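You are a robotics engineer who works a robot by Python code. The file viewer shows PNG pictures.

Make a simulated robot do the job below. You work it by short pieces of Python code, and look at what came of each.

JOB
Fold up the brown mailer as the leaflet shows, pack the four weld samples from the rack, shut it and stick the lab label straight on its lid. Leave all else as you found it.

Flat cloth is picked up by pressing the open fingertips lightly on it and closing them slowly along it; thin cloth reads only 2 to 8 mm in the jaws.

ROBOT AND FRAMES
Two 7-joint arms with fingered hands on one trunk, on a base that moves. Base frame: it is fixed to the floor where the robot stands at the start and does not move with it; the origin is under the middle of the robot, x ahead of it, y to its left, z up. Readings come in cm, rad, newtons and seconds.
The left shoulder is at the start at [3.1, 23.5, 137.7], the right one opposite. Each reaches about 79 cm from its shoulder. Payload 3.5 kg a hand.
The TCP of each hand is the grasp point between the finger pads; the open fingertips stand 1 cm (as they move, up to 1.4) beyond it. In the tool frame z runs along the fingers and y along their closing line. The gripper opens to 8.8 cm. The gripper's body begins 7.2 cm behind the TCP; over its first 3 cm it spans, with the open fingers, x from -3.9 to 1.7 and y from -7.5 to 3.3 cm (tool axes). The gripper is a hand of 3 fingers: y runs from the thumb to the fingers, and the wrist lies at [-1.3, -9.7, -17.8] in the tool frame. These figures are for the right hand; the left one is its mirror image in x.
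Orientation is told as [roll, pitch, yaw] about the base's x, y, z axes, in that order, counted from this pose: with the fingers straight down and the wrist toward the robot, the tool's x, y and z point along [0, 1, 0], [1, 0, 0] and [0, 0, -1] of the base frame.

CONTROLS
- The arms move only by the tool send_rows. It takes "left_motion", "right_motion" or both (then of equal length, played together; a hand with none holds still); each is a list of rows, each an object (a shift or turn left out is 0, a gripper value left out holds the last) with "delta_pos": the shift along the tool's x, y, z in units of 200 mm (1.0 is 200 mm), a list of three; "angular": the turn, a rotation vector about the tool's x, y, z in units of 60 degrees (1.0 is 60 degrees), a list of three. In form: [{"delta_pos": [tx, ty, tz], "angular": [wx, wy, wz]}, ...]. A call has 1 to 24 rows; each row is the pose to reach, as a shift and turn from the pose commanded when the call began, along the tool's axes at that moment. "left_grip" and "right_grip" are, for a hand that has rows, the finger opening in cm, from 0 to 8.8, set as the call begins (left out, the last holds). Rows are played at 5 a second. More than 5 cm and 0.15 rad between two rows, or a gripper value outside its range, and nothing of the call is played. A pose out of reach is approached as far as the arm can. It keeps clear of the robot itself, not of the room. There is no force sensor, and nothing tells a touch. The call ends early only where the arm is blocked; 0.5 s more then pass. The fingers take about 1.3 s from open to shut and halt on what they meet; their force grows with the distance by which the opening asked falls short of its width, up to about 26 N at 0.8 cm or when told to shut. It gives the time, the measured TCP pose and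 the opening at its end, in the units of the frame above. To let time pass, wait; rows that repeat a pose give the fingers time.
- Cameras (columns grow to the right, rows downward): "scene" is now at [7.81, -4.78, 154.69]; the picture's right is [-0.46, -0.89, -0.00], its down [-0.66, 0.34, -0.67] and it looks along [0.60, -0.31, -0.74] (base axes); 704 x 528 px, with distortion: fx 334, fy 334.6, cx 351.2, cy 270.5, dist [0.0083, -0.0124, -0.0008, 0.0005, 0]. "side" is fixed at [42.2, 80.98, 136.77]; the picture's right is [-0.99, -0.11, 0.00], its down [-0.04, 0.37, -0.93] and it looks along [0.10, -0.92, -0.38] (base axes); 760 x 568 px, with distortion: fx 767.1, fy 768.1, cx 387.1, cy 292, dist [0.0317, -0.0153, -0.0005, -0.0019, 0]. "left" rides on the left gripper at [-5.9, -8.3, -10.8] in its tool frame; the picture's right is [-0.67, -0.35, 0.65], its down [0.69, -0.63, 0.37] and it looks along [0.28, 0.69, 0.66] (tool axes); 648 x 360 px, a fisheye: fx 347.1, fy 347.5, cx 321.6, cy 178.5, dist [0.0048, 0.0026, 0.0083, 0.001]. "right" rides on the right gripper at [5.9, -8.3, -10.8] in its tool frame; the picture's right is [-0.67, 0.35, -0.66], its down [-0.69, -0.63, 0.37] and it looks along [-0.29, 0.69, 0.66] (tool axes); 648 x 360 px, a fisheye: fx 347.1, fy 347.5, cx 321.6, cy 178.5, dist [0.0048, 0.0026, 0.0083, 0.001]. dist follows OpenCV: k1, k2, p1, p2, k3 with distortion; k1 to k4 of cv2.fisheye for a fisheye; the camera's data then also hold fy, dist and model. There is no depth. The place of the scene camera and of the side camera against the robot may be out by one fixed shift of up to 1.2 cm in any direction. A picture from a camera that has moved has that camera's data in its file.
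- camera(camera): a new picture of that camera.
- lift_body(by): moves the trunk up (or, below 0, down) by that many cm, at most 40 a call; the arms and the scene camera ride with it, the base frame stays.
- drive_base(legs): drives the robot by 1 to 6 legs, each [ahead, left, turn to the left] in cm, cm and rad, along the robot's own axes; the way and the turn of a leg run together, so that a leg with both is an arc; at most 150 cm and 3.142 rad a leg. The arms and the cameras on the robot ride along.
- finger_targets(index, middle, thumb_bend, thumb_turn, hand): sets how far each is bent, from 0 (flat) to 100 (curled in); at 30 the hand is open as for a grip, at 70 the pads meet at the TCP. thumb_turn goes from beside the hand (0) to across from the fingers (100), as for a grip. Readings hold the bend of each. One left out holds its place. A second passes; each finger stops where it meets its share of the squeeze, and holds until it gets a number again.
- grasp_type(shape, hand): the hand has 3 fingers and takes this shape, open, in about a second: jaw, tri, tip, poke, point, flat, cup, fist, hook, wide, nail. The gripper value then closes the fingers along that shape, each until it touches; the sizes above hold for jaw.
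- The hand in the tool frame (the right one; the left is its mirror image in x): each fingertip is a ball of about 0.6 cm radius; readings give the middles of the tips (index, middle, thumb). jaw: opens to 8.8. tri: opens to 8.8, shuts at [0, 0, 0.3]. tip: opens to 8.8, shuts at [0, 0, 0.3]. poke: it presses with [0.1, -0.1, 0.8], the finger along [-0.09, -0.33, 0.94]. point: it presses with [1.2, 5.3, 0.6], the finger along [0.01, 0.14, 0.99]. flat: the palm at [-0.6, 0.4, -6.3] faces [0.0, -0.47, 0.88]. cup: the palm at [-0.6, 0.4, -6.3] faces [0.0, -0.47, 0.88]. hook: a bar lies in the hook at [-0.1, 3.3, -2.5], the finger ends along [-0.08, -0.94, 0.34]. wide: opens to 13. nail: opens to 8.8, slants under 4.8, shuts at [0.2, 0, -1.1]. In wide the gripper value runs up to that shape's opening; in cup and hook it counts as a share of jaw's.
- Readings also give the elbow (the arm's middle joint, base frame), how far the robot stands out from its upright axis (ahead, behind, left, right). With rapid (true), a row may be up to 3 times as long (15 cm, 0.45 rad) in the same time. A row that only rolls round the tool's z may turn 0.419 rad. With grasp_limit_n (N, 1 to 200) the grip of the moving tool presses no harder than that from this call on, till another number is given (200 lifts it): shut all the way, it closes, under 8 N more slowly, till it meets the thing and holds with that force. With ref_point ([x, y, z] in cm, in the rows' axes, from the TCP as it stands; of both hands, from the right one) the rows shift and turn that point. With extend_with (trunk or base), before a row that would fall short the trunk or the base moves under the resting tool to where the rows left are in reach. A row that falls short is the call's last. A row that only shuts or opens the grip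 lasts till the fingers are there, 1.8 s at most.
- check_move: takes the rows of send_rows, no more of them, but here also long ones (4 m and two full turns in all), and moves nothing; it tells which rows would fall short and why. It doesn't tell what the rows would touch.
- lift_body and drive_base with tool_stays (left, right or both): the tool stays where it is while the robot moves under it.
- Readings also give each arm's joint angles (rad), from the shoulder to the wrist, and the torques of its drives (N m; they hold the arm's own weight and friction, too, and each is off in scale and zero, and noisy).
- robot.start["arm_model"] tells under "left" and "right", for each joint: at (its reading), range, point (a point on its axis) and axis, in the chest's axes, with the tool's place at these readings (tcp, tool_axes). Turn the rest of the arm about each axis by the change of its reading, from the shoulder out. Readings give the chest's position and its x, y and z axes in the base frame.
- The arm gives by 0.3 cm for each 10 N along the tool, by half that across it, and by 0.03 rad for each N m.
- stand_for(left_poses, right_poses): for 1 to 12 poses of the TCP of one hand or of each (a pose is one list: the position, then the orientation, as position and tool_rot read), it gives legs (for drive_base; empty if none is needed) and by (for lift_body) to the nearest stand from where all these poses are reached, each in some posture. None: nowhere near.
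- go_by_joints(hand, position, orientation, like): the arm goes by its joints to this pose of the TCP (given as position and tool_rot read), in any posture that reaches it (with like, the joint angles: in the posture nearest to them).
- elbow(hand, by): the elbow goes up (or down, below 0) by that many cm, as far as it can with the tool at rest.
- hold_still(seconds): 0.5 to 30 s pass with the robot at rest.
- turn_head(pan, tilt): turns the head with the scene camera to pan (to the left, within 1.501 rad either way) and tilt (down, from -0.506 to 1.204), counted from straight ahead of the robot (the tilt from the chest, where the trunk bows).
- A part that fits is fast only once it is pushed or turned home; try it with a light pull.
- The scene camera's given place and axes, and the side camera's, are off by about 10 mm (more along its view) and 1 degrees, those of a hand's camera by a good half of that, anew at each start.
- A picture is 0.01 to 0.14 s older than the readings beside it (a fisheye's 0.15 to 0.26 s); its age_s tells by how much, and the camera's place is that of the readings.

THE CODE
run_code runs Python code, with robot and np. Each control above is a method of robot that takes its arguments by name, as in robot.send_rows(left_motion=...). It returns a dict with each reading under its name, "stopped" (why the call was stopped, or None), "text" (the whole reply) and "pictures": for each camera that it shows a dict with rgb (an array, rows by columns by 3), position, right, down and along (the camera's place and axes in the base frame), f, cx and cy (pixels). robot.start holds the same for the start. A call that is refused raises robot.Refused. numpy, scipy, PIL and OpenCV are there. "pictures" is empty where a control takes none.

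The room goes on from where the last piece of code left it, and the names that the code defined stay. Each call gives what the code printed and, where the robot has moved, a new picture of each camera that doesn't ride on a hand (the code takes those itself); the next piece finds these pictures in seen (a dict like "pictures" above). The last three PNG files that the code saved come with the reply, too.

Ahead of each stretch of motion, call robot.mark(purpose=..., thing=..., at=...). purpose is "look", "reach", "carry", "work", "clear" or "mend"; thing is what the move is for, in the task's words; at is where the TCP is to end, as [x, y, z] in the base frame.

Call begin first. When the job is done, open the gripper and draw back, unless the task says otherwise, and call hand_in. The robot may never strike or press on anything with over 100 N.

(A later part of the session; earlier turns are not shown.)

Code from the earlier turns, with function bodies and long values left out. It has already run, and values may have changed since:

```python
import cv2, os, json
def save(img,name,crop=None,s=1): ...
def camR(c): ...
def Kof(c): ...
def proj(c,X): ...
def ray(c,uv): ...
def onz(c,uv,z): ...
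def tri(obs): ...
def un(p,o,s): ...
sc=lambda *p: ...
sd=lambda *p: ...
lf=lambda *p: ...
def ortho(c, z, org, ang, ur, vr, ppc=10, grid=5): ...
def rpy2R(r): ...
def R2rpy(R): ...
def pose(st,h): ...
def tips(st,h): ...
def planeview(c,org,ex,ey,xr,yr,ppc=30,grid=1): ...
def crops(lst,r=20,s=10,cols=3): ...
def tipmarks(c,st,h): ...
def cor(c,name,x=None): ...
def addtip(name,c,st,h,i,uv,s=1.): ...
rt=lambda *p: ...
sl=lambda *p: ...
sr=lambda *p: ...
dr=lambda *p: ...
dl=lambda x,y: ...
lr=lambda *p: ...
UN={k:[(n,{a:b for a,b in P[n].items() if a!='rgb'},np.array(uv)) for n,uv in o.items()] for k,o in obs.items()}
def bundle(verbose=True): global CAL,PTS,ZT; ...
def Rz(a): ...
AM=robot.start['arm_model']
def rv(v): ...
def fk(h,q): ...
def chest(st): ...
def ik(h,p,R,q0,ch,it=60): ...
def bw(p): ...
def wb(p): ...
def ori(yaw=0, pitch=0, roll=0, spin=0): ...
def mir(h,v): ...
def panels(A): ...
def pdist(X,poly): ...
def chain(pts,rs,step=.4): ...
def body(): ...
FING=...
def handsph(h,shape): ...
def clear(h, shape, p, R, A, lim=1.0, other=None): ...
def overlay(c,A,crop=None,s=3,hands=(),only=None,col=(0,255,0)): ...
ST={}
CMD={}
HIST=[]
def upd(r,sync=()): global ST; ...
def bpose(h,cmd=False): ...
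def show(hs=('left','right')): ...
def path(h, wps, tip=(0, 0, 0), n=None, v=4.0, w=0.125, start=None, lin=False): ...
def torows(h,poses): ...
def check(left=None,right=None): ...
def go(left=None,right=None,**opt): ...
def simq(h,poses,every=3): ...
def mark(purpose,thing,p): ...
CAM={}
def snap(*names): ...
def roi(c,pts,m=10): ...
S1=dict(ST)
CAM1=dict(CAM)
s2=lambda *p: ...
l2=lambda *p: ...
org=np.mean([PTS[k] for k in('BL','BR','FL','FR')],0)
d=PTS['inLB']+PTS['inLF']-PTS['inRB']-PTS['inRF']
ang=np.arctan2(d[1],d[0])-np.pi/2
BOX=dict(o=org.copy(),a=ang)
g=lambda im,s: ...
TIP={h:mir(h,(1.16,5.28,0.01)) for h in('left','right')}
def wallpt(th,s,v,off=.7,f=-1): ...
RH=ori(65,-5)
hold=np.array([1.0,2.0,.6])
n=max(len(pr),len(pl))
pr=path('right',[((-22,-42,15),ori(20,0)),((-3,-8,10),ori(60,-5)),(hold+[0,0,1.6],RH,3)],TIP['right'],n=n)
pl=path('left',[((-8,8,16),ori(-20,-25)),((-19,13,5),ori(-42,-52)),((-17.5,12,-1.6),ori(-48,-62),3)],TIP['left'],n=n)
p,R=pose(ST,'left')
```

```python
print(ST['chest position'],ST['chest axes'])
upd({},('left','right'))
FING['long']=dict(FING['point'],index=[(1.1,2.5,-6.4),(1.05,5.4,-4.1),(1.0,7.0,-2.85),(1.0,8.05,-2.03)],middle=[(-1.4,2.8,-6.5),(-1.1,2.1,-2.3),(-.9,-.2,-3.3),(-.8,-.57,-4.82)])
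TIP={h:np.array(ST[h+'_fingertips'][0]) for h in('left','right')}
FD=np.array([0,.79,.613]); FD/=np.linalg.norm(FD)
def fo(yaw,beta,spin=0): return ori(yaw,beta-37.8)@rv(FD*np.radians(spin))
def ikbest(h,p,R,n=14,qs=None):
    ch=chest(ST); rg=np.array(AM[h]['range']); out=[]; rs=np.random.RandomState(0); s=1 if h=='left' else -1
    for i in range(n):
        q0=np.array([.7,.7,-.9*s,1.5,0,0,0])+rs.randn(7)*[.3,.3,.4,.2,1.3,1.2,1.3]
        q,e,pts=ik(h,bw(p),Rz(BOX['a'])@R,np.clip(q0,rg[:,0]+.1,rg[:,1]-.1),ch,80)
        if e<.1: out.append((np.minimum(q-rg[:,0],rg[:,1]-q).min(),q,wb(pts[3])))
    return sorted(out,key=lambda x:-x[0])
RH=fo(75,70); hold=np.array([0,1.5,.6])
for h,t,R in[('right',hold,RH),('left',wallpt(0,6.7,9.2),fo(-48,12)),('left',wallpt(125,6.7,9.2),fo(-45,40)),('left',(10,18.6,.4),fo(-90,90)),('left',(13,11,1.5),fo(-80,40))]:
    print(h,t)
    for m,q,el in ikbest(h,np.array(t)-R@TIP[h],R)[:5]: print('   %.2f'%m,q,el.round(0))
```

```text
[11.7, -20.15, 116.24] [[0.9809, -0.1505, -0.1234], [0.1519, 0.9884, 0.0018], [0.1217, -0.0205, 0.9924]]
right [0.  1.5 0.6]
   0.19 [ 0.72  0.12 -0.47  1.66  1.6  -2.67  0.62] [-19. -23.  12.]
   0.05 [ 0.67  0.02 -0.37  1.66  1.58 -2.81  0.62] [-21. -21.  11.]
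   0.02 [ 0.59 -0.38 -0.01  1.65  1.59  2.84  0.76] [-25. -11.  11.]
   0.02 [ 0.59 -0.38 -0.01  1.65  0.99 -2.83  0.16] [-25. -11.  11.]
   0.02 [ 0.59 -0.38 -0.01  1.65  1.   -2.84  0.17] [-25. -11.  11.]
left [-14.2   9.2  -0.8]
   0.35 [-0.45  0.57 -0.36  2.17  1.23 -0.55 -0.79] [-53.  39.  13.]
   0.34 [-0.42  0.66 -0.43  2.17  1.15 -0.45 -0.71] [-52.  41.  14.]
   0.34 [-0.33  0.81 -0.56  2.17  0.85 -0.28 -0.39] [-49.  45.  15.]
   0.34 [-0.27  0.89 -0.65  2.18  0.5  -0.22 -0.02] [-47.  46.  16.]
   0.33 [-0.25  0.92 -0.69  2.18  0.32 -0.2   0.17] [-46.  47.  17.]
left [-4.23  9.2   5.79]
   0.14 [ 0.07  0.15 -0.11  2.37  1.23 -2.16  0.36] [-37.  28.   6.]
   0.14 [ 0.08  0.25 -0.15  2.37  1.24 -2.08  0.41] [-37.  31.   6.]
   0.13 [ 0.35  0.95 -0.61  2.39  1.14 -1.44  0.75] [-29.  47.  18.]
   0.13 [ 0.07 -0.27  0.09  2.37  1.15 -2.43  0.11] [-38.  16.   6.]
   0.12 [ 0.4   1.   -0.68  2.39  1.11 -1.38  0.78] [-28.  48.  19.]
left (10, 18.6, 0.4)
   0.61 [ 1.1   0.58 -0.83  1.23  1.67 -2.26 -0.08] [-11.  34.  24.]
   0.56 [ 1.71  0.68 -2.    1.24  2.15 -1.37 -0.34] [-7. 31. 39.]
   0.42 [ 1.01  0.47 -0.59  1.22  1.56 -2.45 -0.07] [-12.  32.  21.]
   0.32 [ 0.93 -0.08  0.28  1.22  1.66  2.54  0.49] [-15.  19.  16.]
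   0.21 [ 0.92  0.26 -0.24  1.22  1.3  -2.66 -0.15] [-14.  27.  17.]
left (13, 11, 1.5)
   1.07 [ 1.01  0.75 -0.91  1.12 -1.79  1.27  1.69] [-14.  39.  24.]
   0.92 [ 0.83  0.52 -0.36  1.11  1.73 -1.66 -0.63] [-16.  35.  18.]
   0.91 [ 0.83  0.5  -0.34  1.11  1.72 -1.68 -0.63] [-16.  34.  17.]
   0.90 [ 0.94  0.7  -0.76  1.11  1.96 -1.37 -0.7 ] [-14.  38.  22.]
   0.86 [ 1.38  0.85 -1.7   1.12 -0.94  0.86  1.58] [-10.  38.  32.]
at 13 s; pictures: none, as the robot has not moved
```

```python
def fkb(h,q):
    ch=chest(ST); p,R,pts,_=fk(h,q); return wb(ch[0]+ch[1]@p),Rz(BOX['a']).T@ch[1]@R,wb(pts@ch[1].T+ch[0])
for h in('left','right'): print(fkb(h,ST[h+'_joint angles'])[0],bpose(h)[0],'shoulder',fkb(h,ST[h+'_joint angles'])[2][1])
RH=fo(75,58); hold=np.array([0,1.5,.6])
qg,e,pts=ik('right',bw(hold+[0,0,1.5]-RH@TIP['right']),Rz(BOX['a'])@RH,[1,.8,-1.2,1.7,1.8,-1.5,0],chest(ST),200); print(qg,e,wb(pts[3]))
q0=np.array(ST['right_joint angles'])
for t in np.linspace(0,1,9):
    p,R,pts=fkb('right',q0+(qg-q0)*t); print(p+R@TIP['right'],np.degrees(R2rpy(R)),pts[3],pts[5])
WR=[((-15,-52,15),fo(15,42)),((-3,-36,15),fo(42,48)),((0,-12,9),fo(68,56)),(hold+[0,0,1.5],RH,3)]
WL=[((0,5,16),fo(-22,32)),((-11,13,9),fo(-45,22)),((-17.2,13,1),fo(-52,13),3),((-16.5,12,-1.5),fo(-52,11),2)]
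n=20
pr=path('right',WR,TIP['right'],n=n); pl=path('left',WL,TIP['left'],n=n)
simq('left',pl); simq('right',pr); r=check(pl,pr); print(r['text'])
for a,b in zip(pl,pr): 
    c=clear('left','long',*a,{},1.5,('right','long')+b),clear('right','long',*b,{},1.5)
    if c[0] or c[1]: print(a[0]+a[1]@TIP['left'],c)
```

```text
[ 2.19 -7.98 18.59] [ 2.14 -8.34 18.56] shoulder [-36.66  23.66  37.65]
[-32.86 -56.63   6.79] [-32.92 -56.88   6.69] shoulder [-40.5  -23.37  36.81]
[ 1.13  0.73 -1.18  1.81  1.62 -1.45  0.37] 0.0006557869457334952 [-11.87 -36.31  25.52]
[-24.78 -55.65   8.83] [-0.04  0.12  0.03] [-64.62 -40.51  30.5 ] [-42.51 -57.89  24.59]
[-17.35 -47.34   3.24] [13.36 -3.22  5.51] [-60.22 -42.14  23.34] [-35.27 -54.91  17.  ]
[-10.11 -37.1    0.68] [23.5  -6.04 14.14] [-53.99 -43.13  17.67] [-26.58 -49.84  12.26]
[ -4.65 -26.05   0.61] [29.31 -8.21 25.49] [-46.53 -43.42  13.91] [-17.99 -43.11  10.56]
[ -1.75 -15.51   1.86] [30.33 -8.82 38.68] [-38.45 -43.03  12.29] [-10.76 -35.39  11.43]
[-1.15 -6.76  3.1 ] [27.02 -6.58 52.26] [-30.41 -42.    12.82] [ -5.63 -27.49  13.97]
[-1.7  -0.77  3.43] [20.49 -0.65 64.21] [-22.98 -40.44  15.4 ] [ -2.64 -20.22  17.17]
[-1.79  1.97  2.81] [11.6   8.73 72.42] [-16.67 -38.49  19.75] [ -1.29 -14.22  20.29]
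[-0.   1.5  2.1] [-0.  20.2 75. ] [-11.87 -36.31  25.52] [-0.74 -9.94 22.99]
left 0 [ 1.78  0.49 -1.45  1.89  1.55 -1.81  2.36] e0.0 elb [-7. 24. 41.] wr [-9. -4. 36.]
left 3 [ 1.64  0.75 -1.48  2.26  1.34 -1.74  2.29] e0.0 elb [-8. 33. 39.] wr [-13.   6.  33.]
left 6 [ 0.53  0.44 -0.57  2.49  1.14 -2.32  1.49] e0.0 elb [-24.  34.  11.] wr [-17.  14.  30.]
left 7 [ 0.13 -0.38 -0.18  2.49  0.72 -2.32  0.41] e1.2 elb [-36.  13.   8.] wr [-17.  17.  29.]
left 8 [ 0.09 -0.38 -0.02  2.49  0.91 -2.32  0.27] e2.5 elb [-37.  13.   8.] wr [-17.  20.  26.]
left 9 [ 0.   -0.    0.    2.49  1.19 -2.08  0.33] e3.1 elb [-40.  24.   5.] wr [-18.  24.  24.]
left 10 [-0.14  0.28  0.    2.49  1.26 -1.69  0.18] e2.9 elb [-44.  33.   7.] wr [-20.  28.  21.]
left 11 [-0.28  0.42  0.    2.49  1.28 -1.42 -0.01] e2.0 elb [-48.  37.   9.] wr [-22.  30.  20.]
left 12 [-0.37  0.44  0.    2.49  1.3  -1.31 -0.17] e0.9 elb [-51.  37.  11.] wr [-24.  30.  18.]
left 15 [-0.59  0.38 -0.03  2.38  1.42 -1.07 -0.69] e0.0 elb [-57.  34.  13.] wr [-29.  31.  12.]
left 18 [-0.59  0.36 -0.07  2.16  1.62 -0.98 -1.06] e0.0 elb [-57.  34.  13.] wr [-29.  32.   6.]
left 19 [-0.56  0.33 -0.08  2.11  1.63 -0.97 -1.12] e0.0 elb [-56.  33.  12.] wr [-29.  31.   5.]
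right 0 [-1.1   0.83  0.92  2.    2.04 -1.07 -0.42] e0.0 elb [-63. -44.  32.] wr [-39. -59.  28.]
right 3 [-1.04  1.18  0.94  1.98  2.13 -1.14 -0.32] e0.0 elb [-55. -50.  36.] wr [-27. -58.  32.]
right 6 [-0.87  1.57  0.75  1.99  2.14 -1.05 -0.26] e0.0 elb [-44. -53.  40.] wr [-16. -51.  33.]
right 9 [-0.79  2.    0.58  2.03  2.21 -0.81 -0.3 ] e0.0 elb [-33. -51.  46.] wr [ -9. -42.  34.]
right 12 [-0.95  2.49  0.68  1.99  2.27 -0.54 -0.33] e0.0 elb [-22. -43.  50.] wr [ -5. -30.  31.]
right 14 [-1.12  2.55  0.93  2.    2.05 -0.58 -0.16] e2.5 elb [-20. -42.  48.] wr [ -4. -25.  30.]
right 15 [-1.12  2.55  0.93  2.05  1.94 -0.52 -0.09] e4.7 elb [-20. -42.  48.] wr [ -6. -24.  30.]
right 16 [-1.12  2.55  0.94  2.09  1.85 -0.47 -0.03] e7.0 elb [-20. -42.  48.] wr [ -7. -24.  30.]
right 17 [-1.12  2.55  0.94  2.12  1.76 -0.42  0.02] e9.3 elb [-20. -42.  48.] wr [ -8. -23.  30.]
right 18 [-1.12  2.55  0.94  2.15  1.68 -0.38  0.06] e11.6 elb [-20. -42.  48.] wr [ -8. -23.  30.]
right 19 [-1.12  2.55  0.93  2.17  1.61 -0.34  0.09] e13.9 elb [-20. -42.  48.] wr [ -9. -23.  30.]
check n=20: left hand would fall short: row 8, 9, 10, 11, 12, 13, 14, 15, 16, 17, 18, 19, 20 (row 8: joint 4 at its end (1 is at the shoulder); short by 1.6 cm and 0.052 rad; another posture of the arm reaches the last pose; with extend_with the robot looks for a place from which the rows are in reach)
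left fingertips at the last pose, as now bent (base frame): [[39.7, -12.2, 78.9], [36.9, -3.5, 77.4], [36.8, -8.1, 76.6]]
right fingertips at the last pose, as now bent (base frame): [[54.3, -25.2, 82.4], [53.0, -32.5, 88.0], [51.8, -29.6, 84.6]]
left hand would fall short: row 8, 9, 10, 11, 12, 13, 14, 15, 16, 17, 18, 19, 20 (row 8: joint 4 at its end (1 is at the shoulder); short by 1.6 cm and 0.052 rad; another posture of the arm reaches the last pose; with extend_with the robot looks for a place from which the rows are in reach)
left fingertips at the last pose, as now bent (base frame): [[39.7, -12.2, 78.9], [36.9, -3.5, 77.4], [36.8, -8.1, 76.6]]
right fingertips at the last pose, as now bent (base frame): [[54.3, -25.2, 82.4], [53.0, -32.5, 88.0], [51.8, -29.6, 84.6]]
[-17.04  12.64  -0.36] (['index-eFL 1.3'], [])
[-16.5  12.   -1.5] (['index-F 1.4', 'index-eFL 1.3'], ['index-base 1.5'])
at 13 s; pictures: scene, side
```

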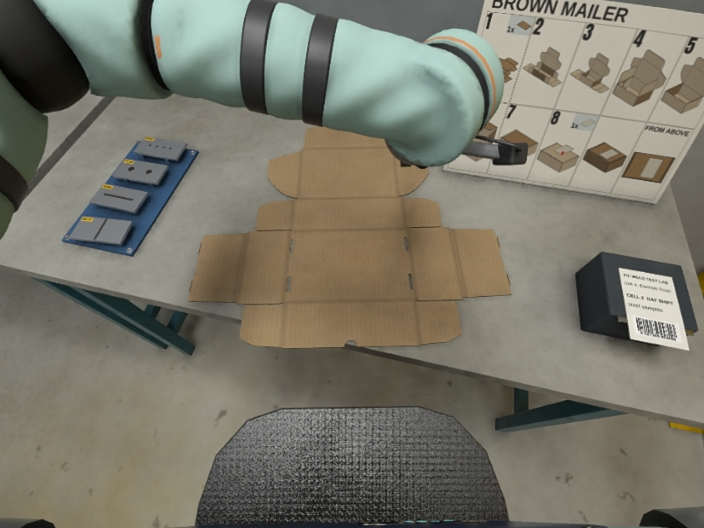

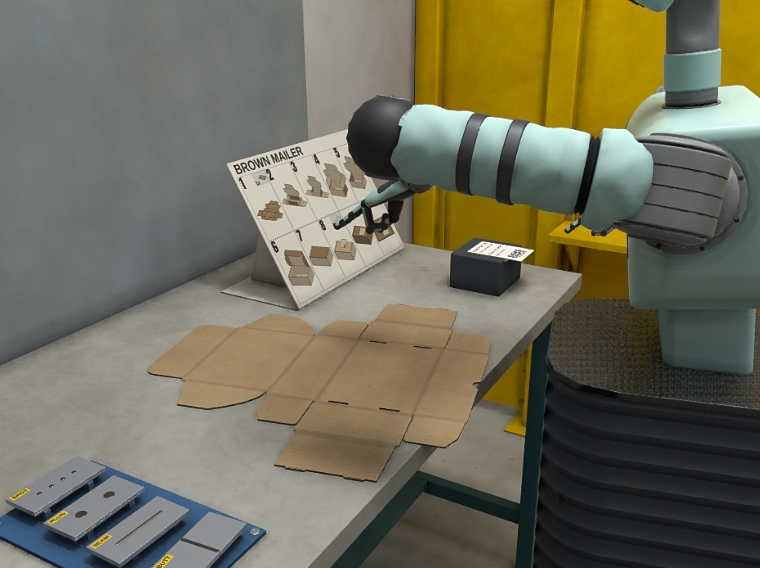

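```python
WL=[((2,6,15),fo(-30,27)),((-7,17,8),fo(-58,18)),((-16.8,15,1.5),fo(-60,13),3),((-16.8,12.5,-1.5),fo(-58,11),2)]
n=22
pr=path('right',WR,TIP['right'],n=n); pl=path('left',WL,TIP['left'],n=n)
simq('left',pl); r=check(pl,pr)
bad=False
for a,b in zip(pl,pr): 
    c=clear('left','long',*a,{},1.0,('right','long')+b),clear('right','long',*b,{},1.0)
    if c[0] or c[1]: print(a[0]+a[1]@TIP['left'],c); bad=True
if 'short' not in r['text'] and not bad:
    mark('reach','front wall of the mailer',pl[-1][0]); go(pl,pr); show(); print(ST['chest position'])
    snap(); save(np.vstack([overlay(CAM['left'],{},None,1.8),overlay(CAM['right'],{},None,1.8)]),'b.png')
    save(overlay(CAM['side'],{},(330,250,630,500),4,[('left','long',ST),('right','long',ST)]),'a.png')
```

```text
left 0 [ 1.76  0.49 -1.45  1.89  1.52 -1.79  2.33] e0.0 elb [-7. 25. 41.] wr [-9. -4. 35.]
left 3 [ 1.57  0.8  -1.47  2.25  1.19 -1.64  2.16] e0.0 elb [-9. 35. 38.] wr [-12.   7.  32.]
left 6 [ 1.36  1.13 -1.52  2.45  0.76 -1.29  1.84] e0.0 elb [-15.  45.  36.] wr [-14.  17.  28.]
left 9 [ 1.11  1.49 -1.58  2.44  0.2  -0.6   1.51] e0.0 elb [-24.  52.  37.] wr [-16.  28.  23.]
left 12 [ 0.48  1.59 -1.1   2.25 -0.49  0.02  1.53] e0.0 elb [-32.  54.  35.] wr [-17.  36.  17.]
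left 15 [-0.02  1.45 -0.75  2.24 -0.59  0.1   1.31] e0.0 elb [-38.  54.  30.] wr [-22.  37.  13.]
left 18 [-0.21  1.28 -0.67  2.18 -0.67  0.18  1.14] e0.0 elb [-42.  53.  25.] wr [-26.  36.   9.]
left 21 [-0.19  1.1  -0.74  2.09 -0.72  0.16  1.09] e0.0 elb [-43.  50.  21.] wr [-27.  33.   5.]
check n=22: every row is in reach
left fingertips at the last pose, as now bent (base frame): [[39.5, -11.7, 78.9], [37.6, -2.7, 77.5], [37.0, -7.3, 76.7]]
right fingertips at the last pose, as now bent (base frame): [[54.3, -25.2, 82.4], [53.0, -32.5, 88.0], [51.8, -29.6, 84.6]]
left fingers tcp [-19.12  18.76  -6.86] err [0.11 0.39 0.07] 0.003 w 4.0 bend [0.0, 100.0, 99.0, 87.0]
   tips [[-16.71, 12.88, -1.43], [-19.86, 21.46, -2.81], [-19.71, 16.86, -3.61]] tool [[-1.05, 8.04, -2.02], [0.8, -0.57, -4.82], [-1.5, 2.62, -2.31]] 
   q [-0.188, 1.119, -0.742, 2.087, -0.639, 0.159, 1.016] elbow [-43.64  50.5   21.51]
right fingers tcp [-1.12 -6.81  3.07] err [ 0.08 -0.06  0.11] 0.002 w 4.0 bend [0.0, 100.0, 99.0, 88.0]
   tips [[0.06, 1.49, 2.26], [-0.07, -5.9, 7.92], [-1.68, -3.37, 4.33]] tool [[1.02, 8.09, -2.1], [-0.78, -0.59, -4.94], [1.43, 2.55, -2.28]] 
   q [0.969, 0.639, -0.962, 1.798, 1.599, -1.676, 0.379] elbow [-14.04 -35.55  21.29]
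[11.75, -19.81, 116.47]
at 19 s; pictures: scene, side, b.png, a.png
```

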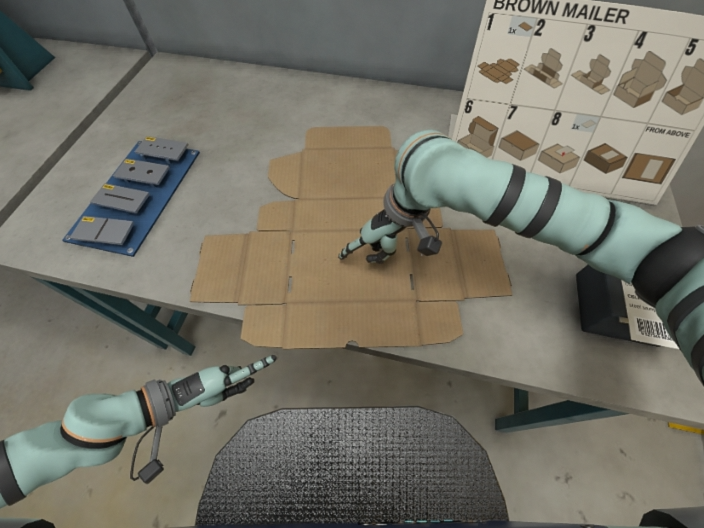

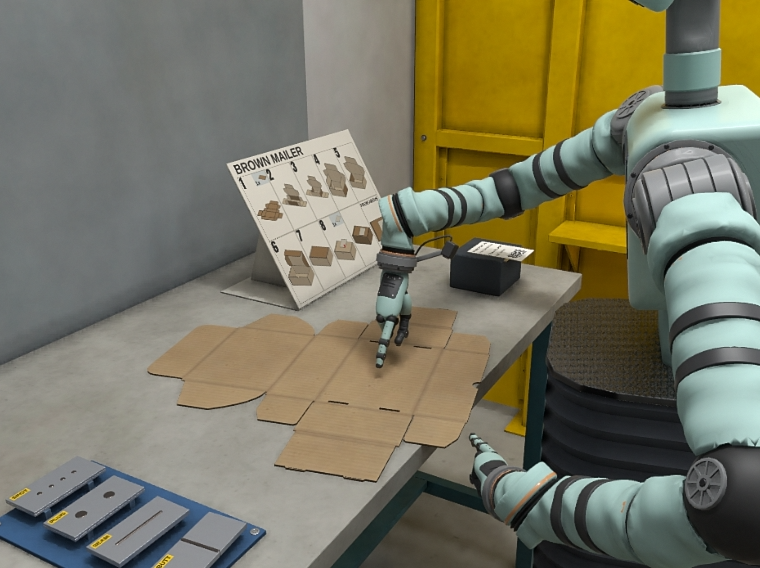

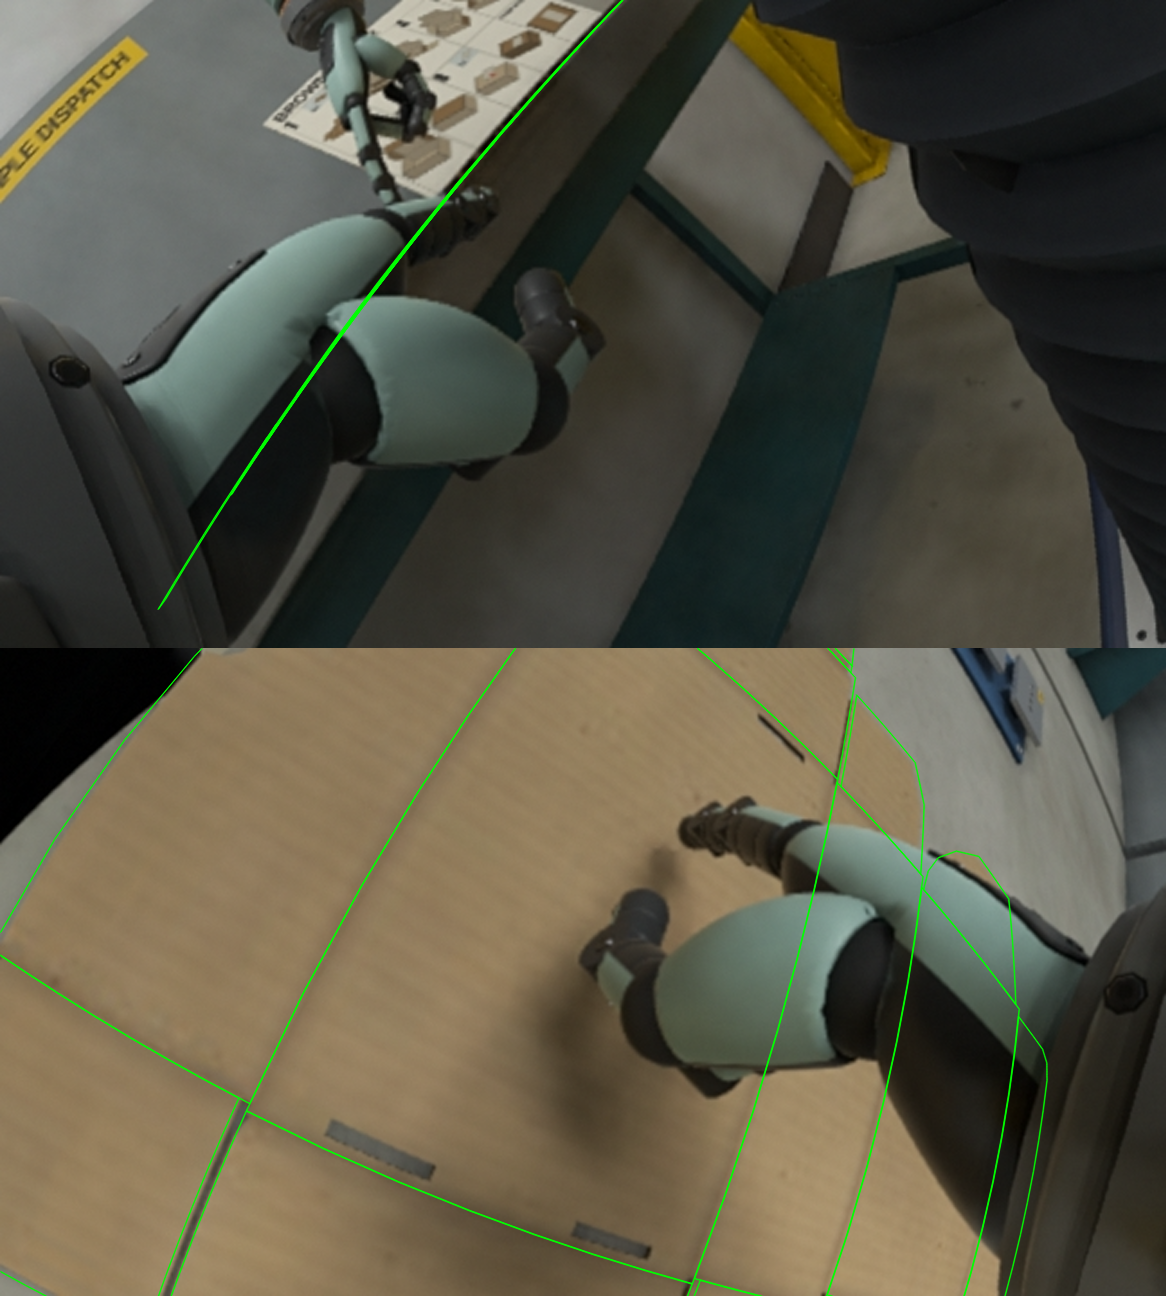

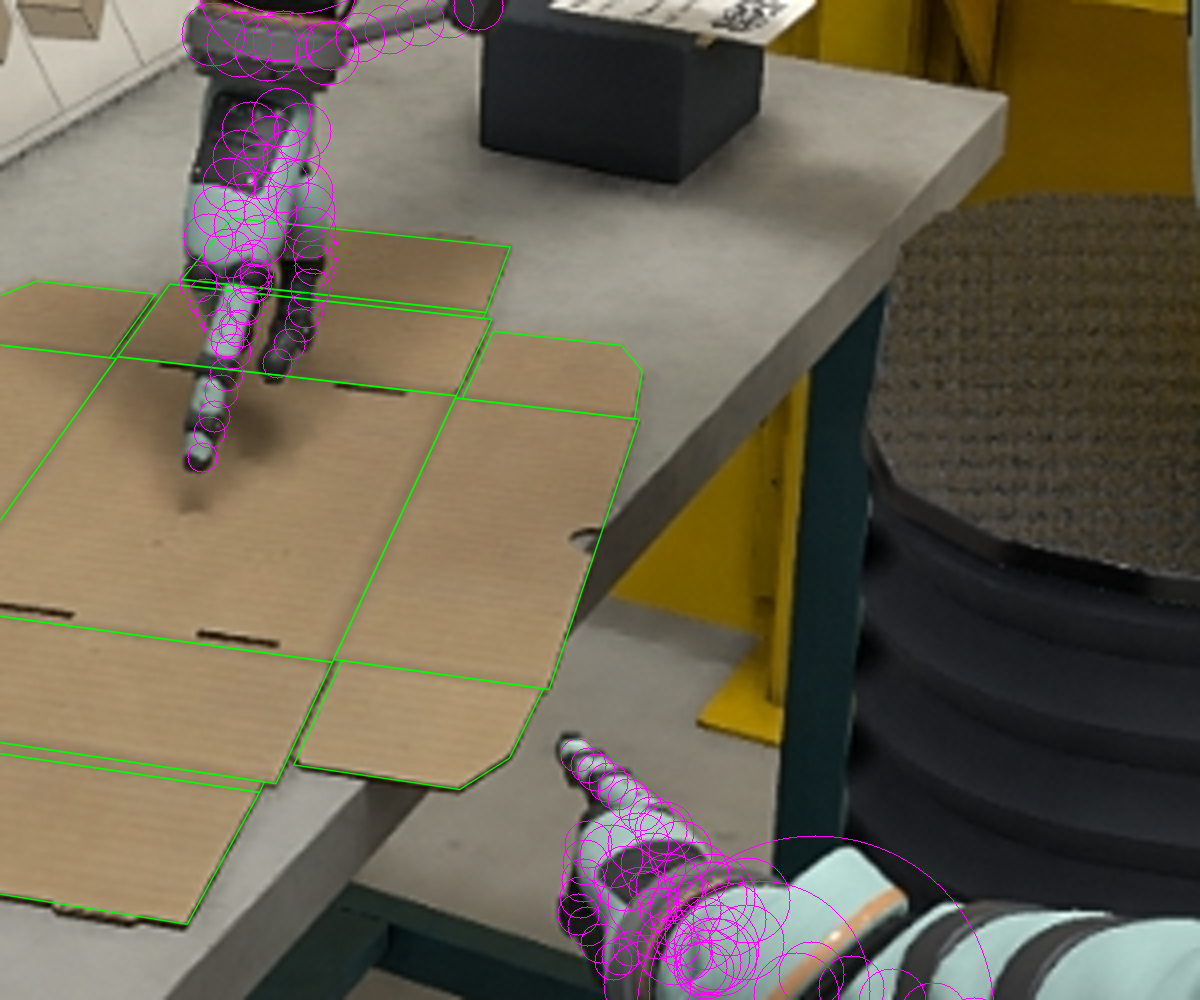

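```python
pr=path('right',[((0,1.5,.15),RH,.5)],TIP['right'])
pl=path('left',[((-14.35,9.2,-1.4),fo(-54,11),1.1)],TIP['left'],n=4)
pr=path('right',[((0,1.5,.15),RH,.5)],TIP['right'],n=4)
W=[(wallpt(th,6.75,9.2),fo(yaw,b),1.3) for th,yaw,b in[(5,-54,11),(20,-54,13),(40,-54,18),(60,-54,22),(80,-54,25),(100,-54,27),(115,-54,28)]]
pl2=path('left',W,TIP['left'],start=pl[-1])
for p,R in pl+pl2:
    t=p+R@TIP['left']; th=max(0,np.degrees(np.arctan2(t[2]+.1,-t[0]-7.5))+5.9)
    print(t,round(th),clear('left','long',p,R,{'F':th},.6,('right','long')+pr[-1]),clear('right','long',*pr[-1],{'F':th},.6)[2:])
r=check(pl+pl2,pr)
if 'short' not in r['text']:
    mark('reach','front wall of the mailer',pl[-1][0]); go(pl,pr); show(); print(ST['right_joint torques'],HIST[-2]['right_joint torques'])
```

```text
[-16.19  11.67  -1.47] 0 [] []
[-15.57  10.85  -1.45] 0 [] []
[-14.96  10.02  -1.42] 0 ['index-F 0.4', 'index-eFL 0.5'] []
[-14.35   9.2   -1.4 ] 0 ['index-F 0.1', 'index-eFL 0.2'] []
[-14.28   9.2   -0.11] 6 ['index-F -0.3', 'index-eFL -0.2', 'middle-eFL 0.5'] []
[-14.14   9.2    1.17] 17 ['index-F -0.2', 'index-eFL -0.1'] []
[-13.82   9.2    2.41] 28 ['index-F -0.0', 'index-eFL 0.1'] []
[-13.21   9.2    3.56] 39 ['index-F -0.0', 'index-eFL 0.2'] []
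[-12.42   9.2    4.58] 49 ['index-F -0.0', 'index-eFL 0.4'] []
[-11.44   9.2    5.42] 60 ['index-F -0.0', 'index-eFL 0.5'] []
[-10.32   9.2    6.09] 71 ['index-F -0.0'] []
[-9.11  9.2   6.47] 82 ['index-F -0.1'] []
[-7.82  9.2   6.63] 93 ['index-F -0.1'] []
[-6.54  9.2   6.64] 104 ['index-F -0.0'] []
[-5.28  9.2   6.31] 115 ['index-F -0.0'] []
check n=15: every row is in reach
left fingertips at the last pose, as now bent (base frame): [[50.4, -16.7, 86.7], [47.8, -7.9, 88.0], [47.4, -12.1, 86.0]]
right fingertips at the last pose, as now bent (base frame): [[54.3, -25.1, 80.5], [53.0, -32.5, 86.2], [51.8, -29.6, 82.6]]
left fingers tcp [-16.99  15.17  -6.65] err [0.19 0.28 0.18] 0.002 w 4.03 bend [0.0, 100.0, 99.0, 87.0]
   tips [[-14.14, 9.51, -1.15], [-17.91, 17.81, -2.6], [-17.44, 13.24, -3.4]] tool [[-1.01, 8.06, -2.09], [0.8, -0.57, -4.82], [-1.5, 2.62, -2.31]] 
   q [-0.051, 1.066, -0.883, 2.117, -0.567, -0.068, 1.101] elbow [-40.7   49.69  19.24]
right fingers tcp [-1.07 -6.78  1.12] err [ 0.14 -0.03  0.11] 0.006 w 4.03 bend [0.0, 100.0, 99.0, 88.0]
   tips [[0.12, 1.52, 0.34], [-0.0, -5.9, 5.97], [-1.62, -3.34, 2.4]] tool [[1.02, 8.09, -2.1], [-0.78, -0.59, -4.94], [1.43, 2.55, -2.28]] 
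   q [0.934, 0.621, -0.969, 1.766, 1.55, -1.637, 0.335] elbow [-14.56 -35.13  20.12]
[8.22, 1.92, 3.17, 1.94, 0.01, 0.1, -0.02] [9.76, 2.75, 3.92, 2.03, 0.12, 0.14, -0.04]
at 20 s; pictures: scene, side
```

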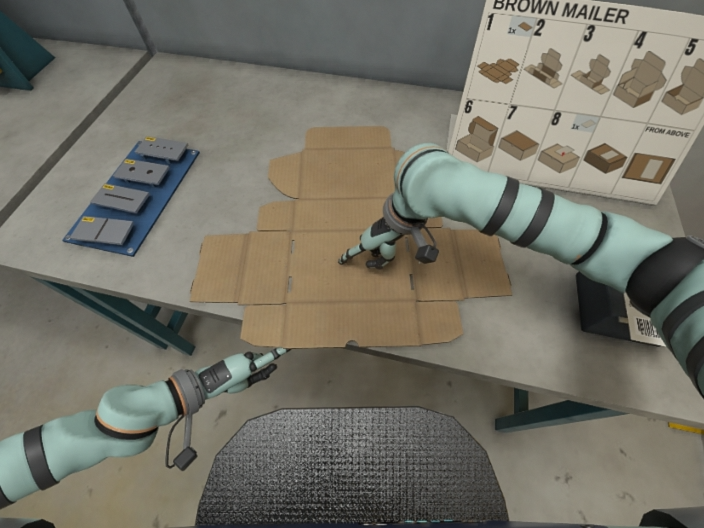

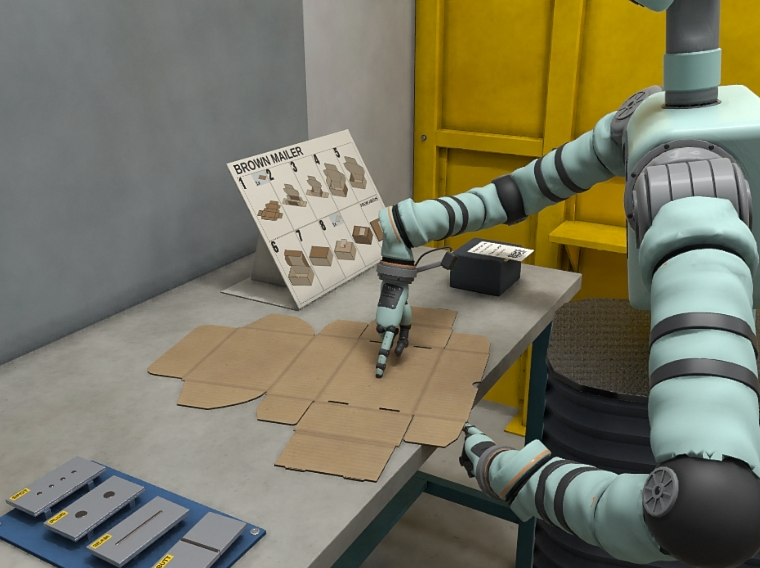

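```python
snap()
save(np.vstack([overlay(CAM['left'],{},(120,0,450,183),3.5),overlay(CAM['right'],{},(200,0,530,183),3.5)]),'b.png')
print(ST['chest position'],ST['right_tool_rot'],R2rpy(CMD['right'][1]).round(3).tolist())
```

```text
[11.71, -19.84, 116.47] [0.003, 0.348, 1.156] [0.0, 0.353, 1.157]
at 20 s; pictures: b.png
```

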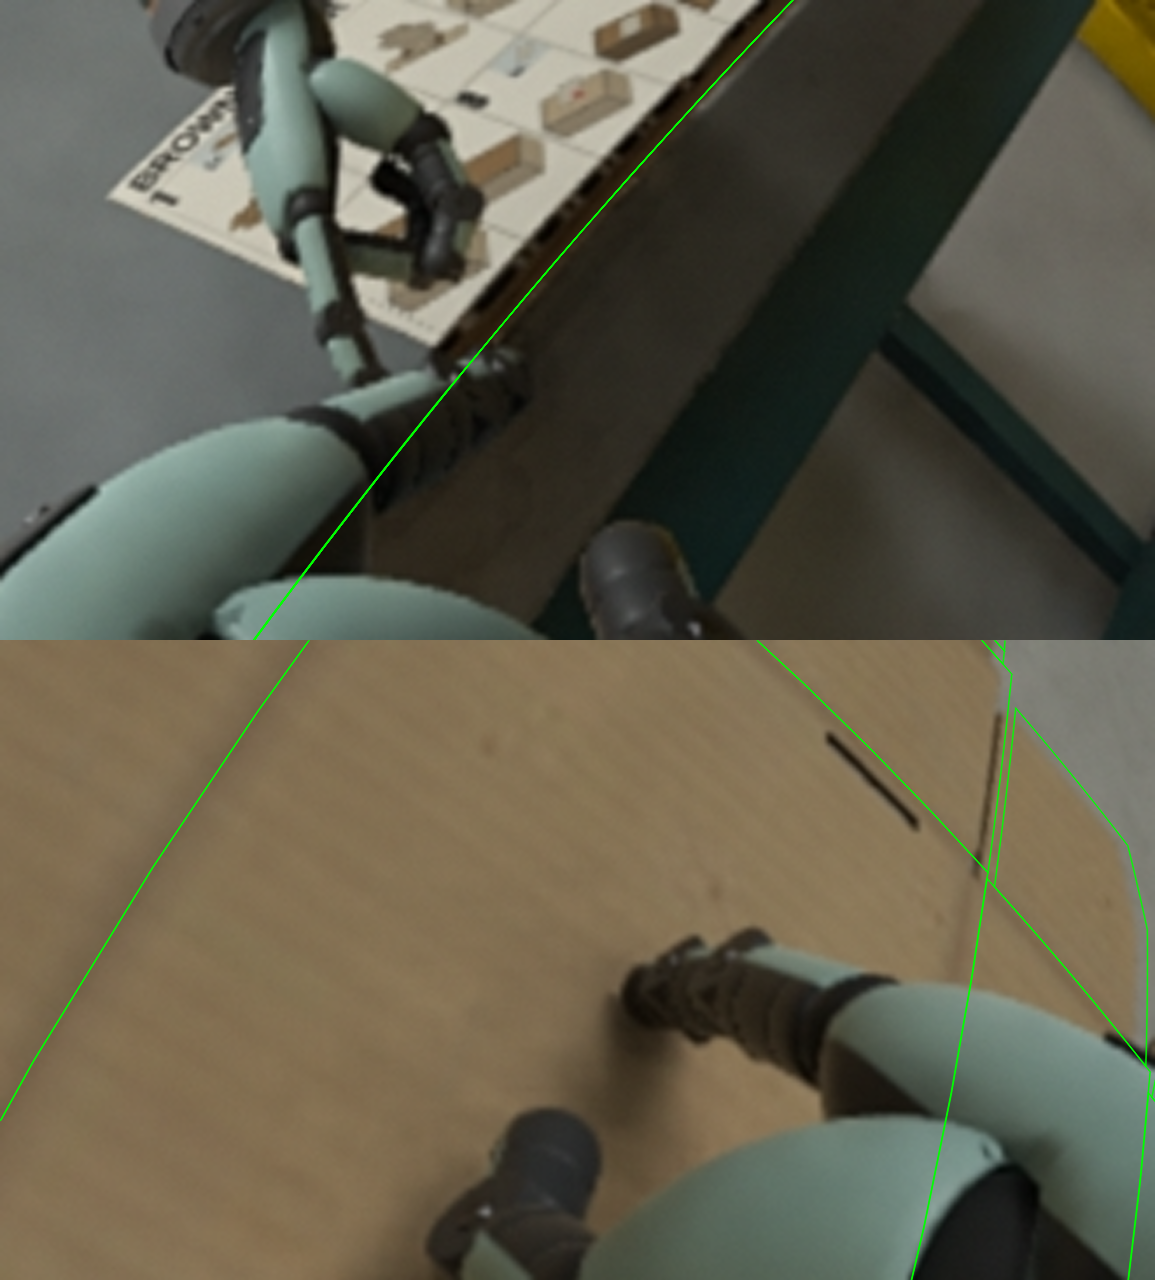

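```python
pr=path('right',[((0,1.5,-.1),RH,.2)],TIP['right'])
mark('work','front wall of the mailer',pl2[-1][0]); go(pl2,pr); show(); print(ST['right_joint torques'])
snap()
A={'F':115}
save(overlay(CAM['side'],A,(330,250,630,500),4),'a.png')
save(np.vstack([overlay(CAM['left'],A,None,1.8),overlay(CAM['right'],A,None,1.8)]),'b.png')
```

```text
left fingers tcp [-8.8  16.19  3.09] err [0.09 0.24 0.14] 0.006 w 4.55 bend [0.0, 100.0, 99.0, 87.0]
   tips [[-4.33, 9.66, 7.25], [-8.97, 17.78, 7.75], [-8.75, 13.54, 5.82]] tool [[-0.18, 8.51, -2.73], [0.8, -0.57, -4.82], [-1.5, 2.62, -2.31]] 
   q [0.918, 1.37, -1.457, 2.346, 0.442, -0.513, 1.011] elbow [-23.95  51.06  32.57]
right fingers tcp [-1.05 -6.75  0.99] err [0.16 0.   0.23] 0.021 w 4.05 bend [1.0, 100.0, 99.0, 88.0]
   tips [[0.75, 1.4, 0.33], [-0.02, -5.94, 5.86], [-1.6, -3.33, 2.32]] tool [[0.42, 8.09, -2.09], [-0.78, -0.59, -4.94], [1.43, 2.55, -2.28]] 
   q [0.923, 0.623, -0.962, 1.77, 1.538, -1.621, 0.326] elbow [-14.81 -35.31  20.09]
[7.72, 1.66, 2.14, 2.11, 0.33, -0.05, -0.1]
at 23 s; pictures: scene, side, a.png, b.png
```

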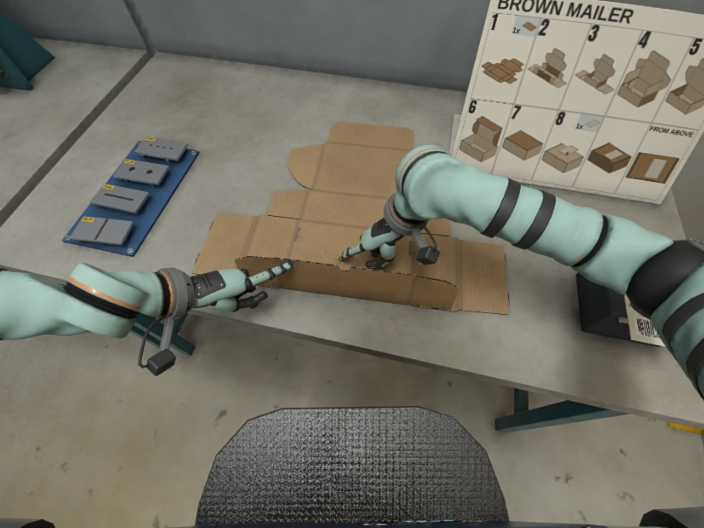

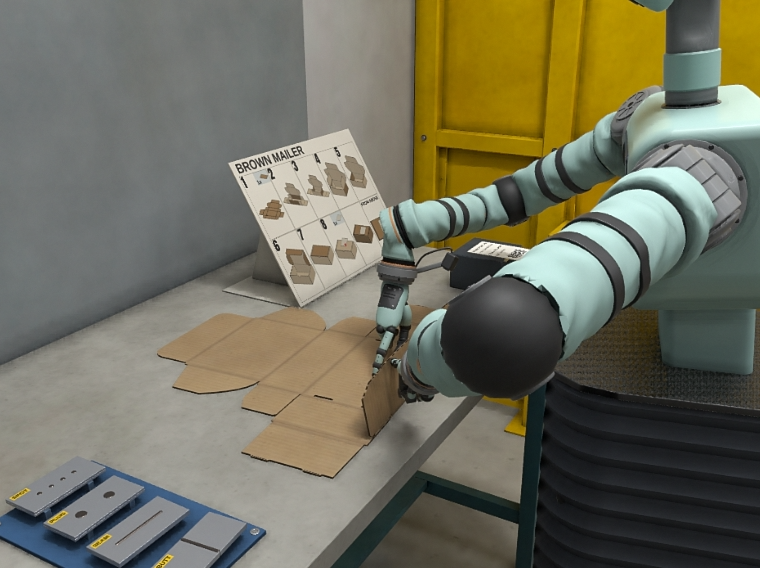

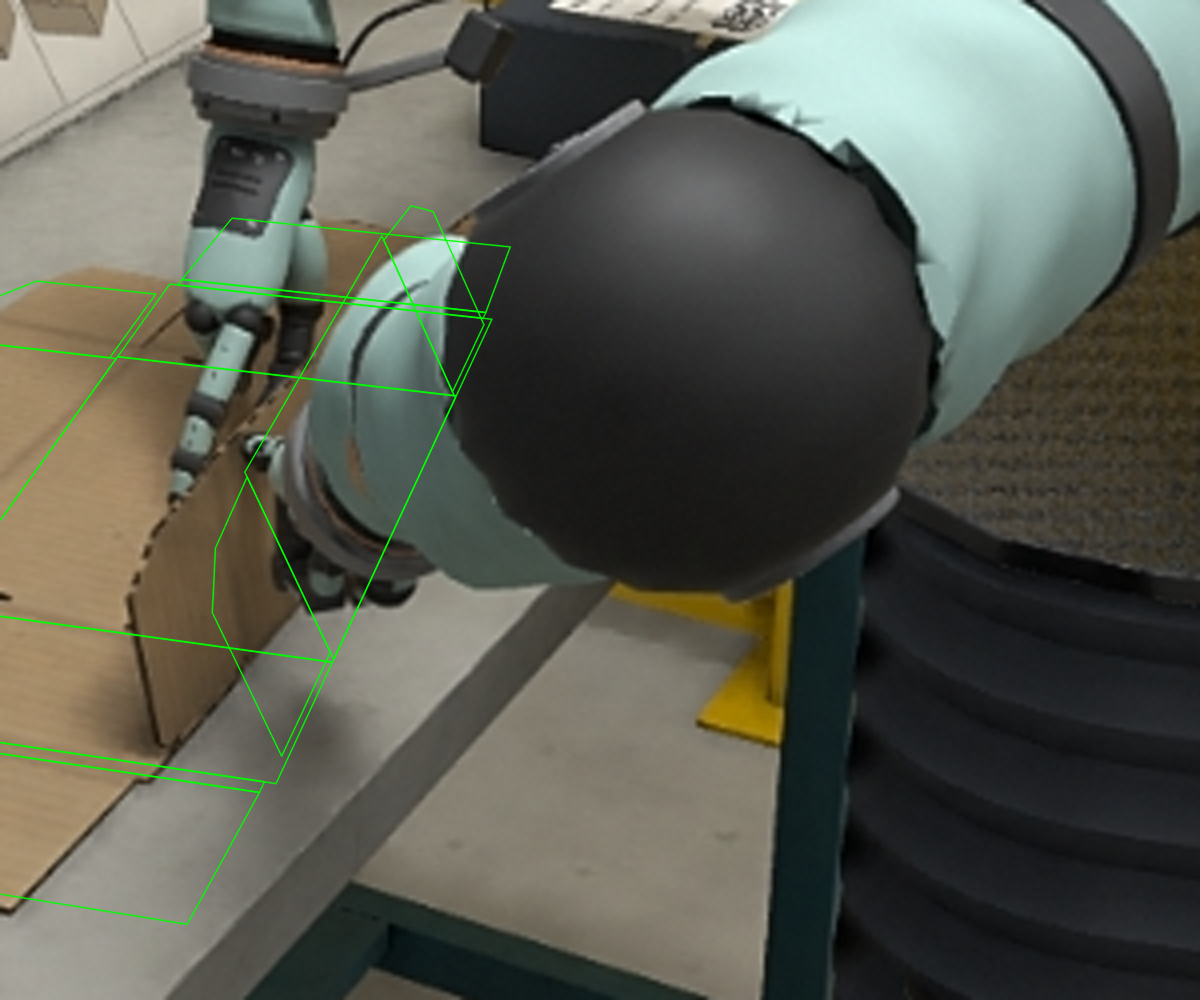

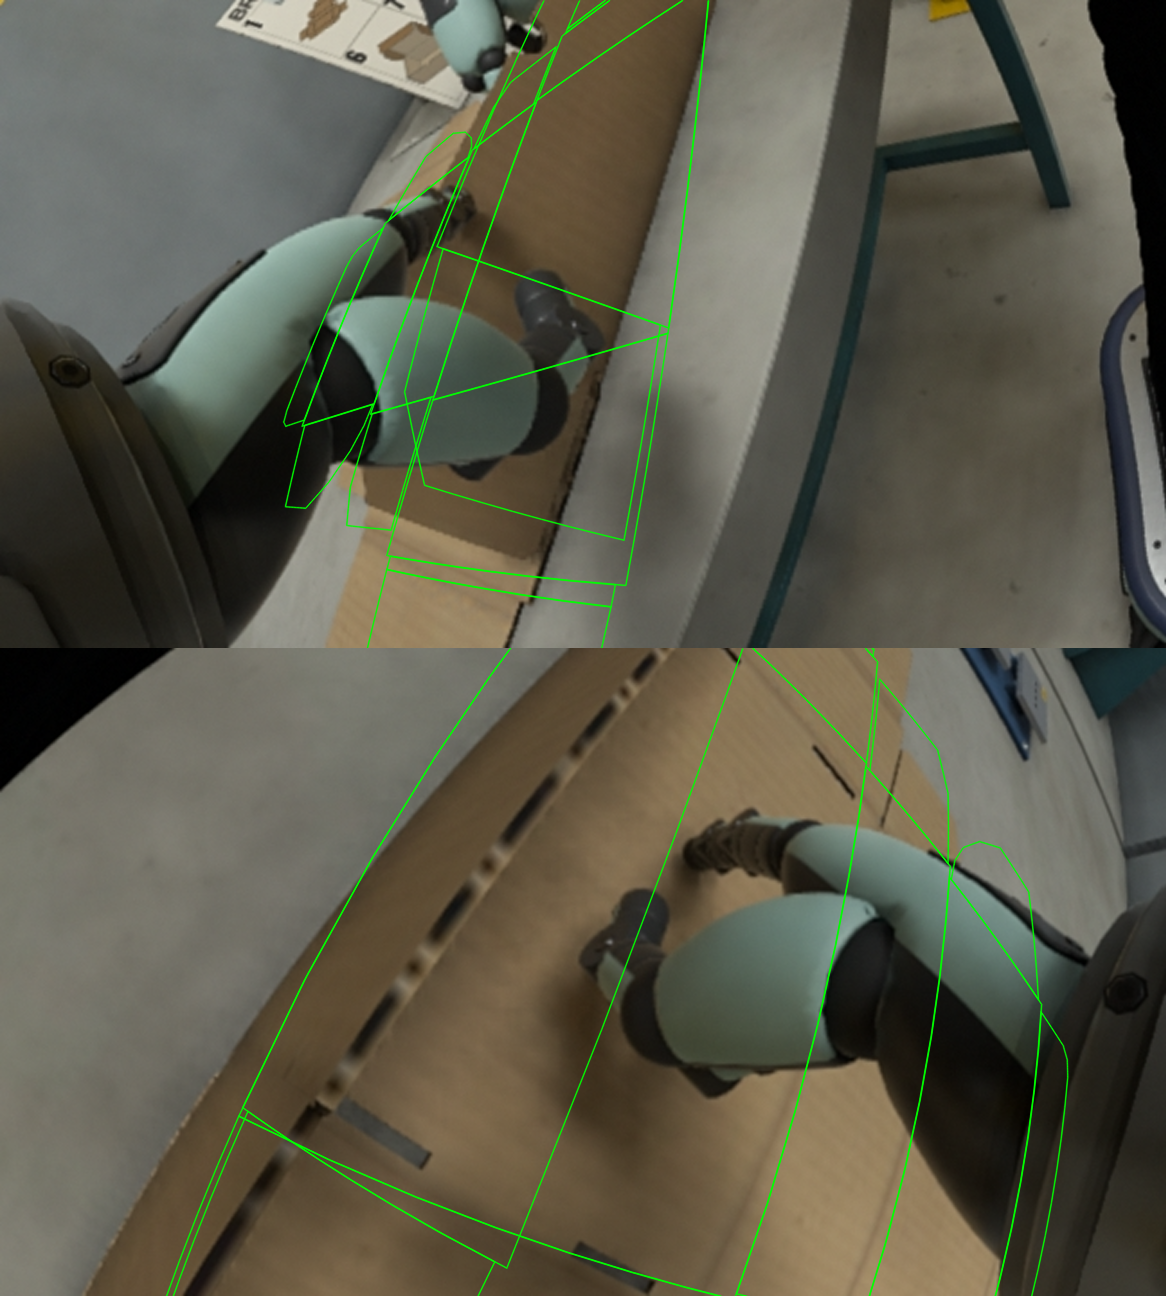

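```python
save(CAM['scene']['rgb'],'a.png',(180,100,530,340),4)
save(CAM['side']['rgb'],'b.png',(140,270,480,490),4)
a=CAM1['side']['rgb'][120:320,210:420]; b=CAM['side']['rgb'][120:320,210:420]
save(np.dstack([a[...,1],b[...,1],b[...,1]]),'c.png',None,4)
```

```text
at 23 s; pictures: a.png, b.png, c.png
```

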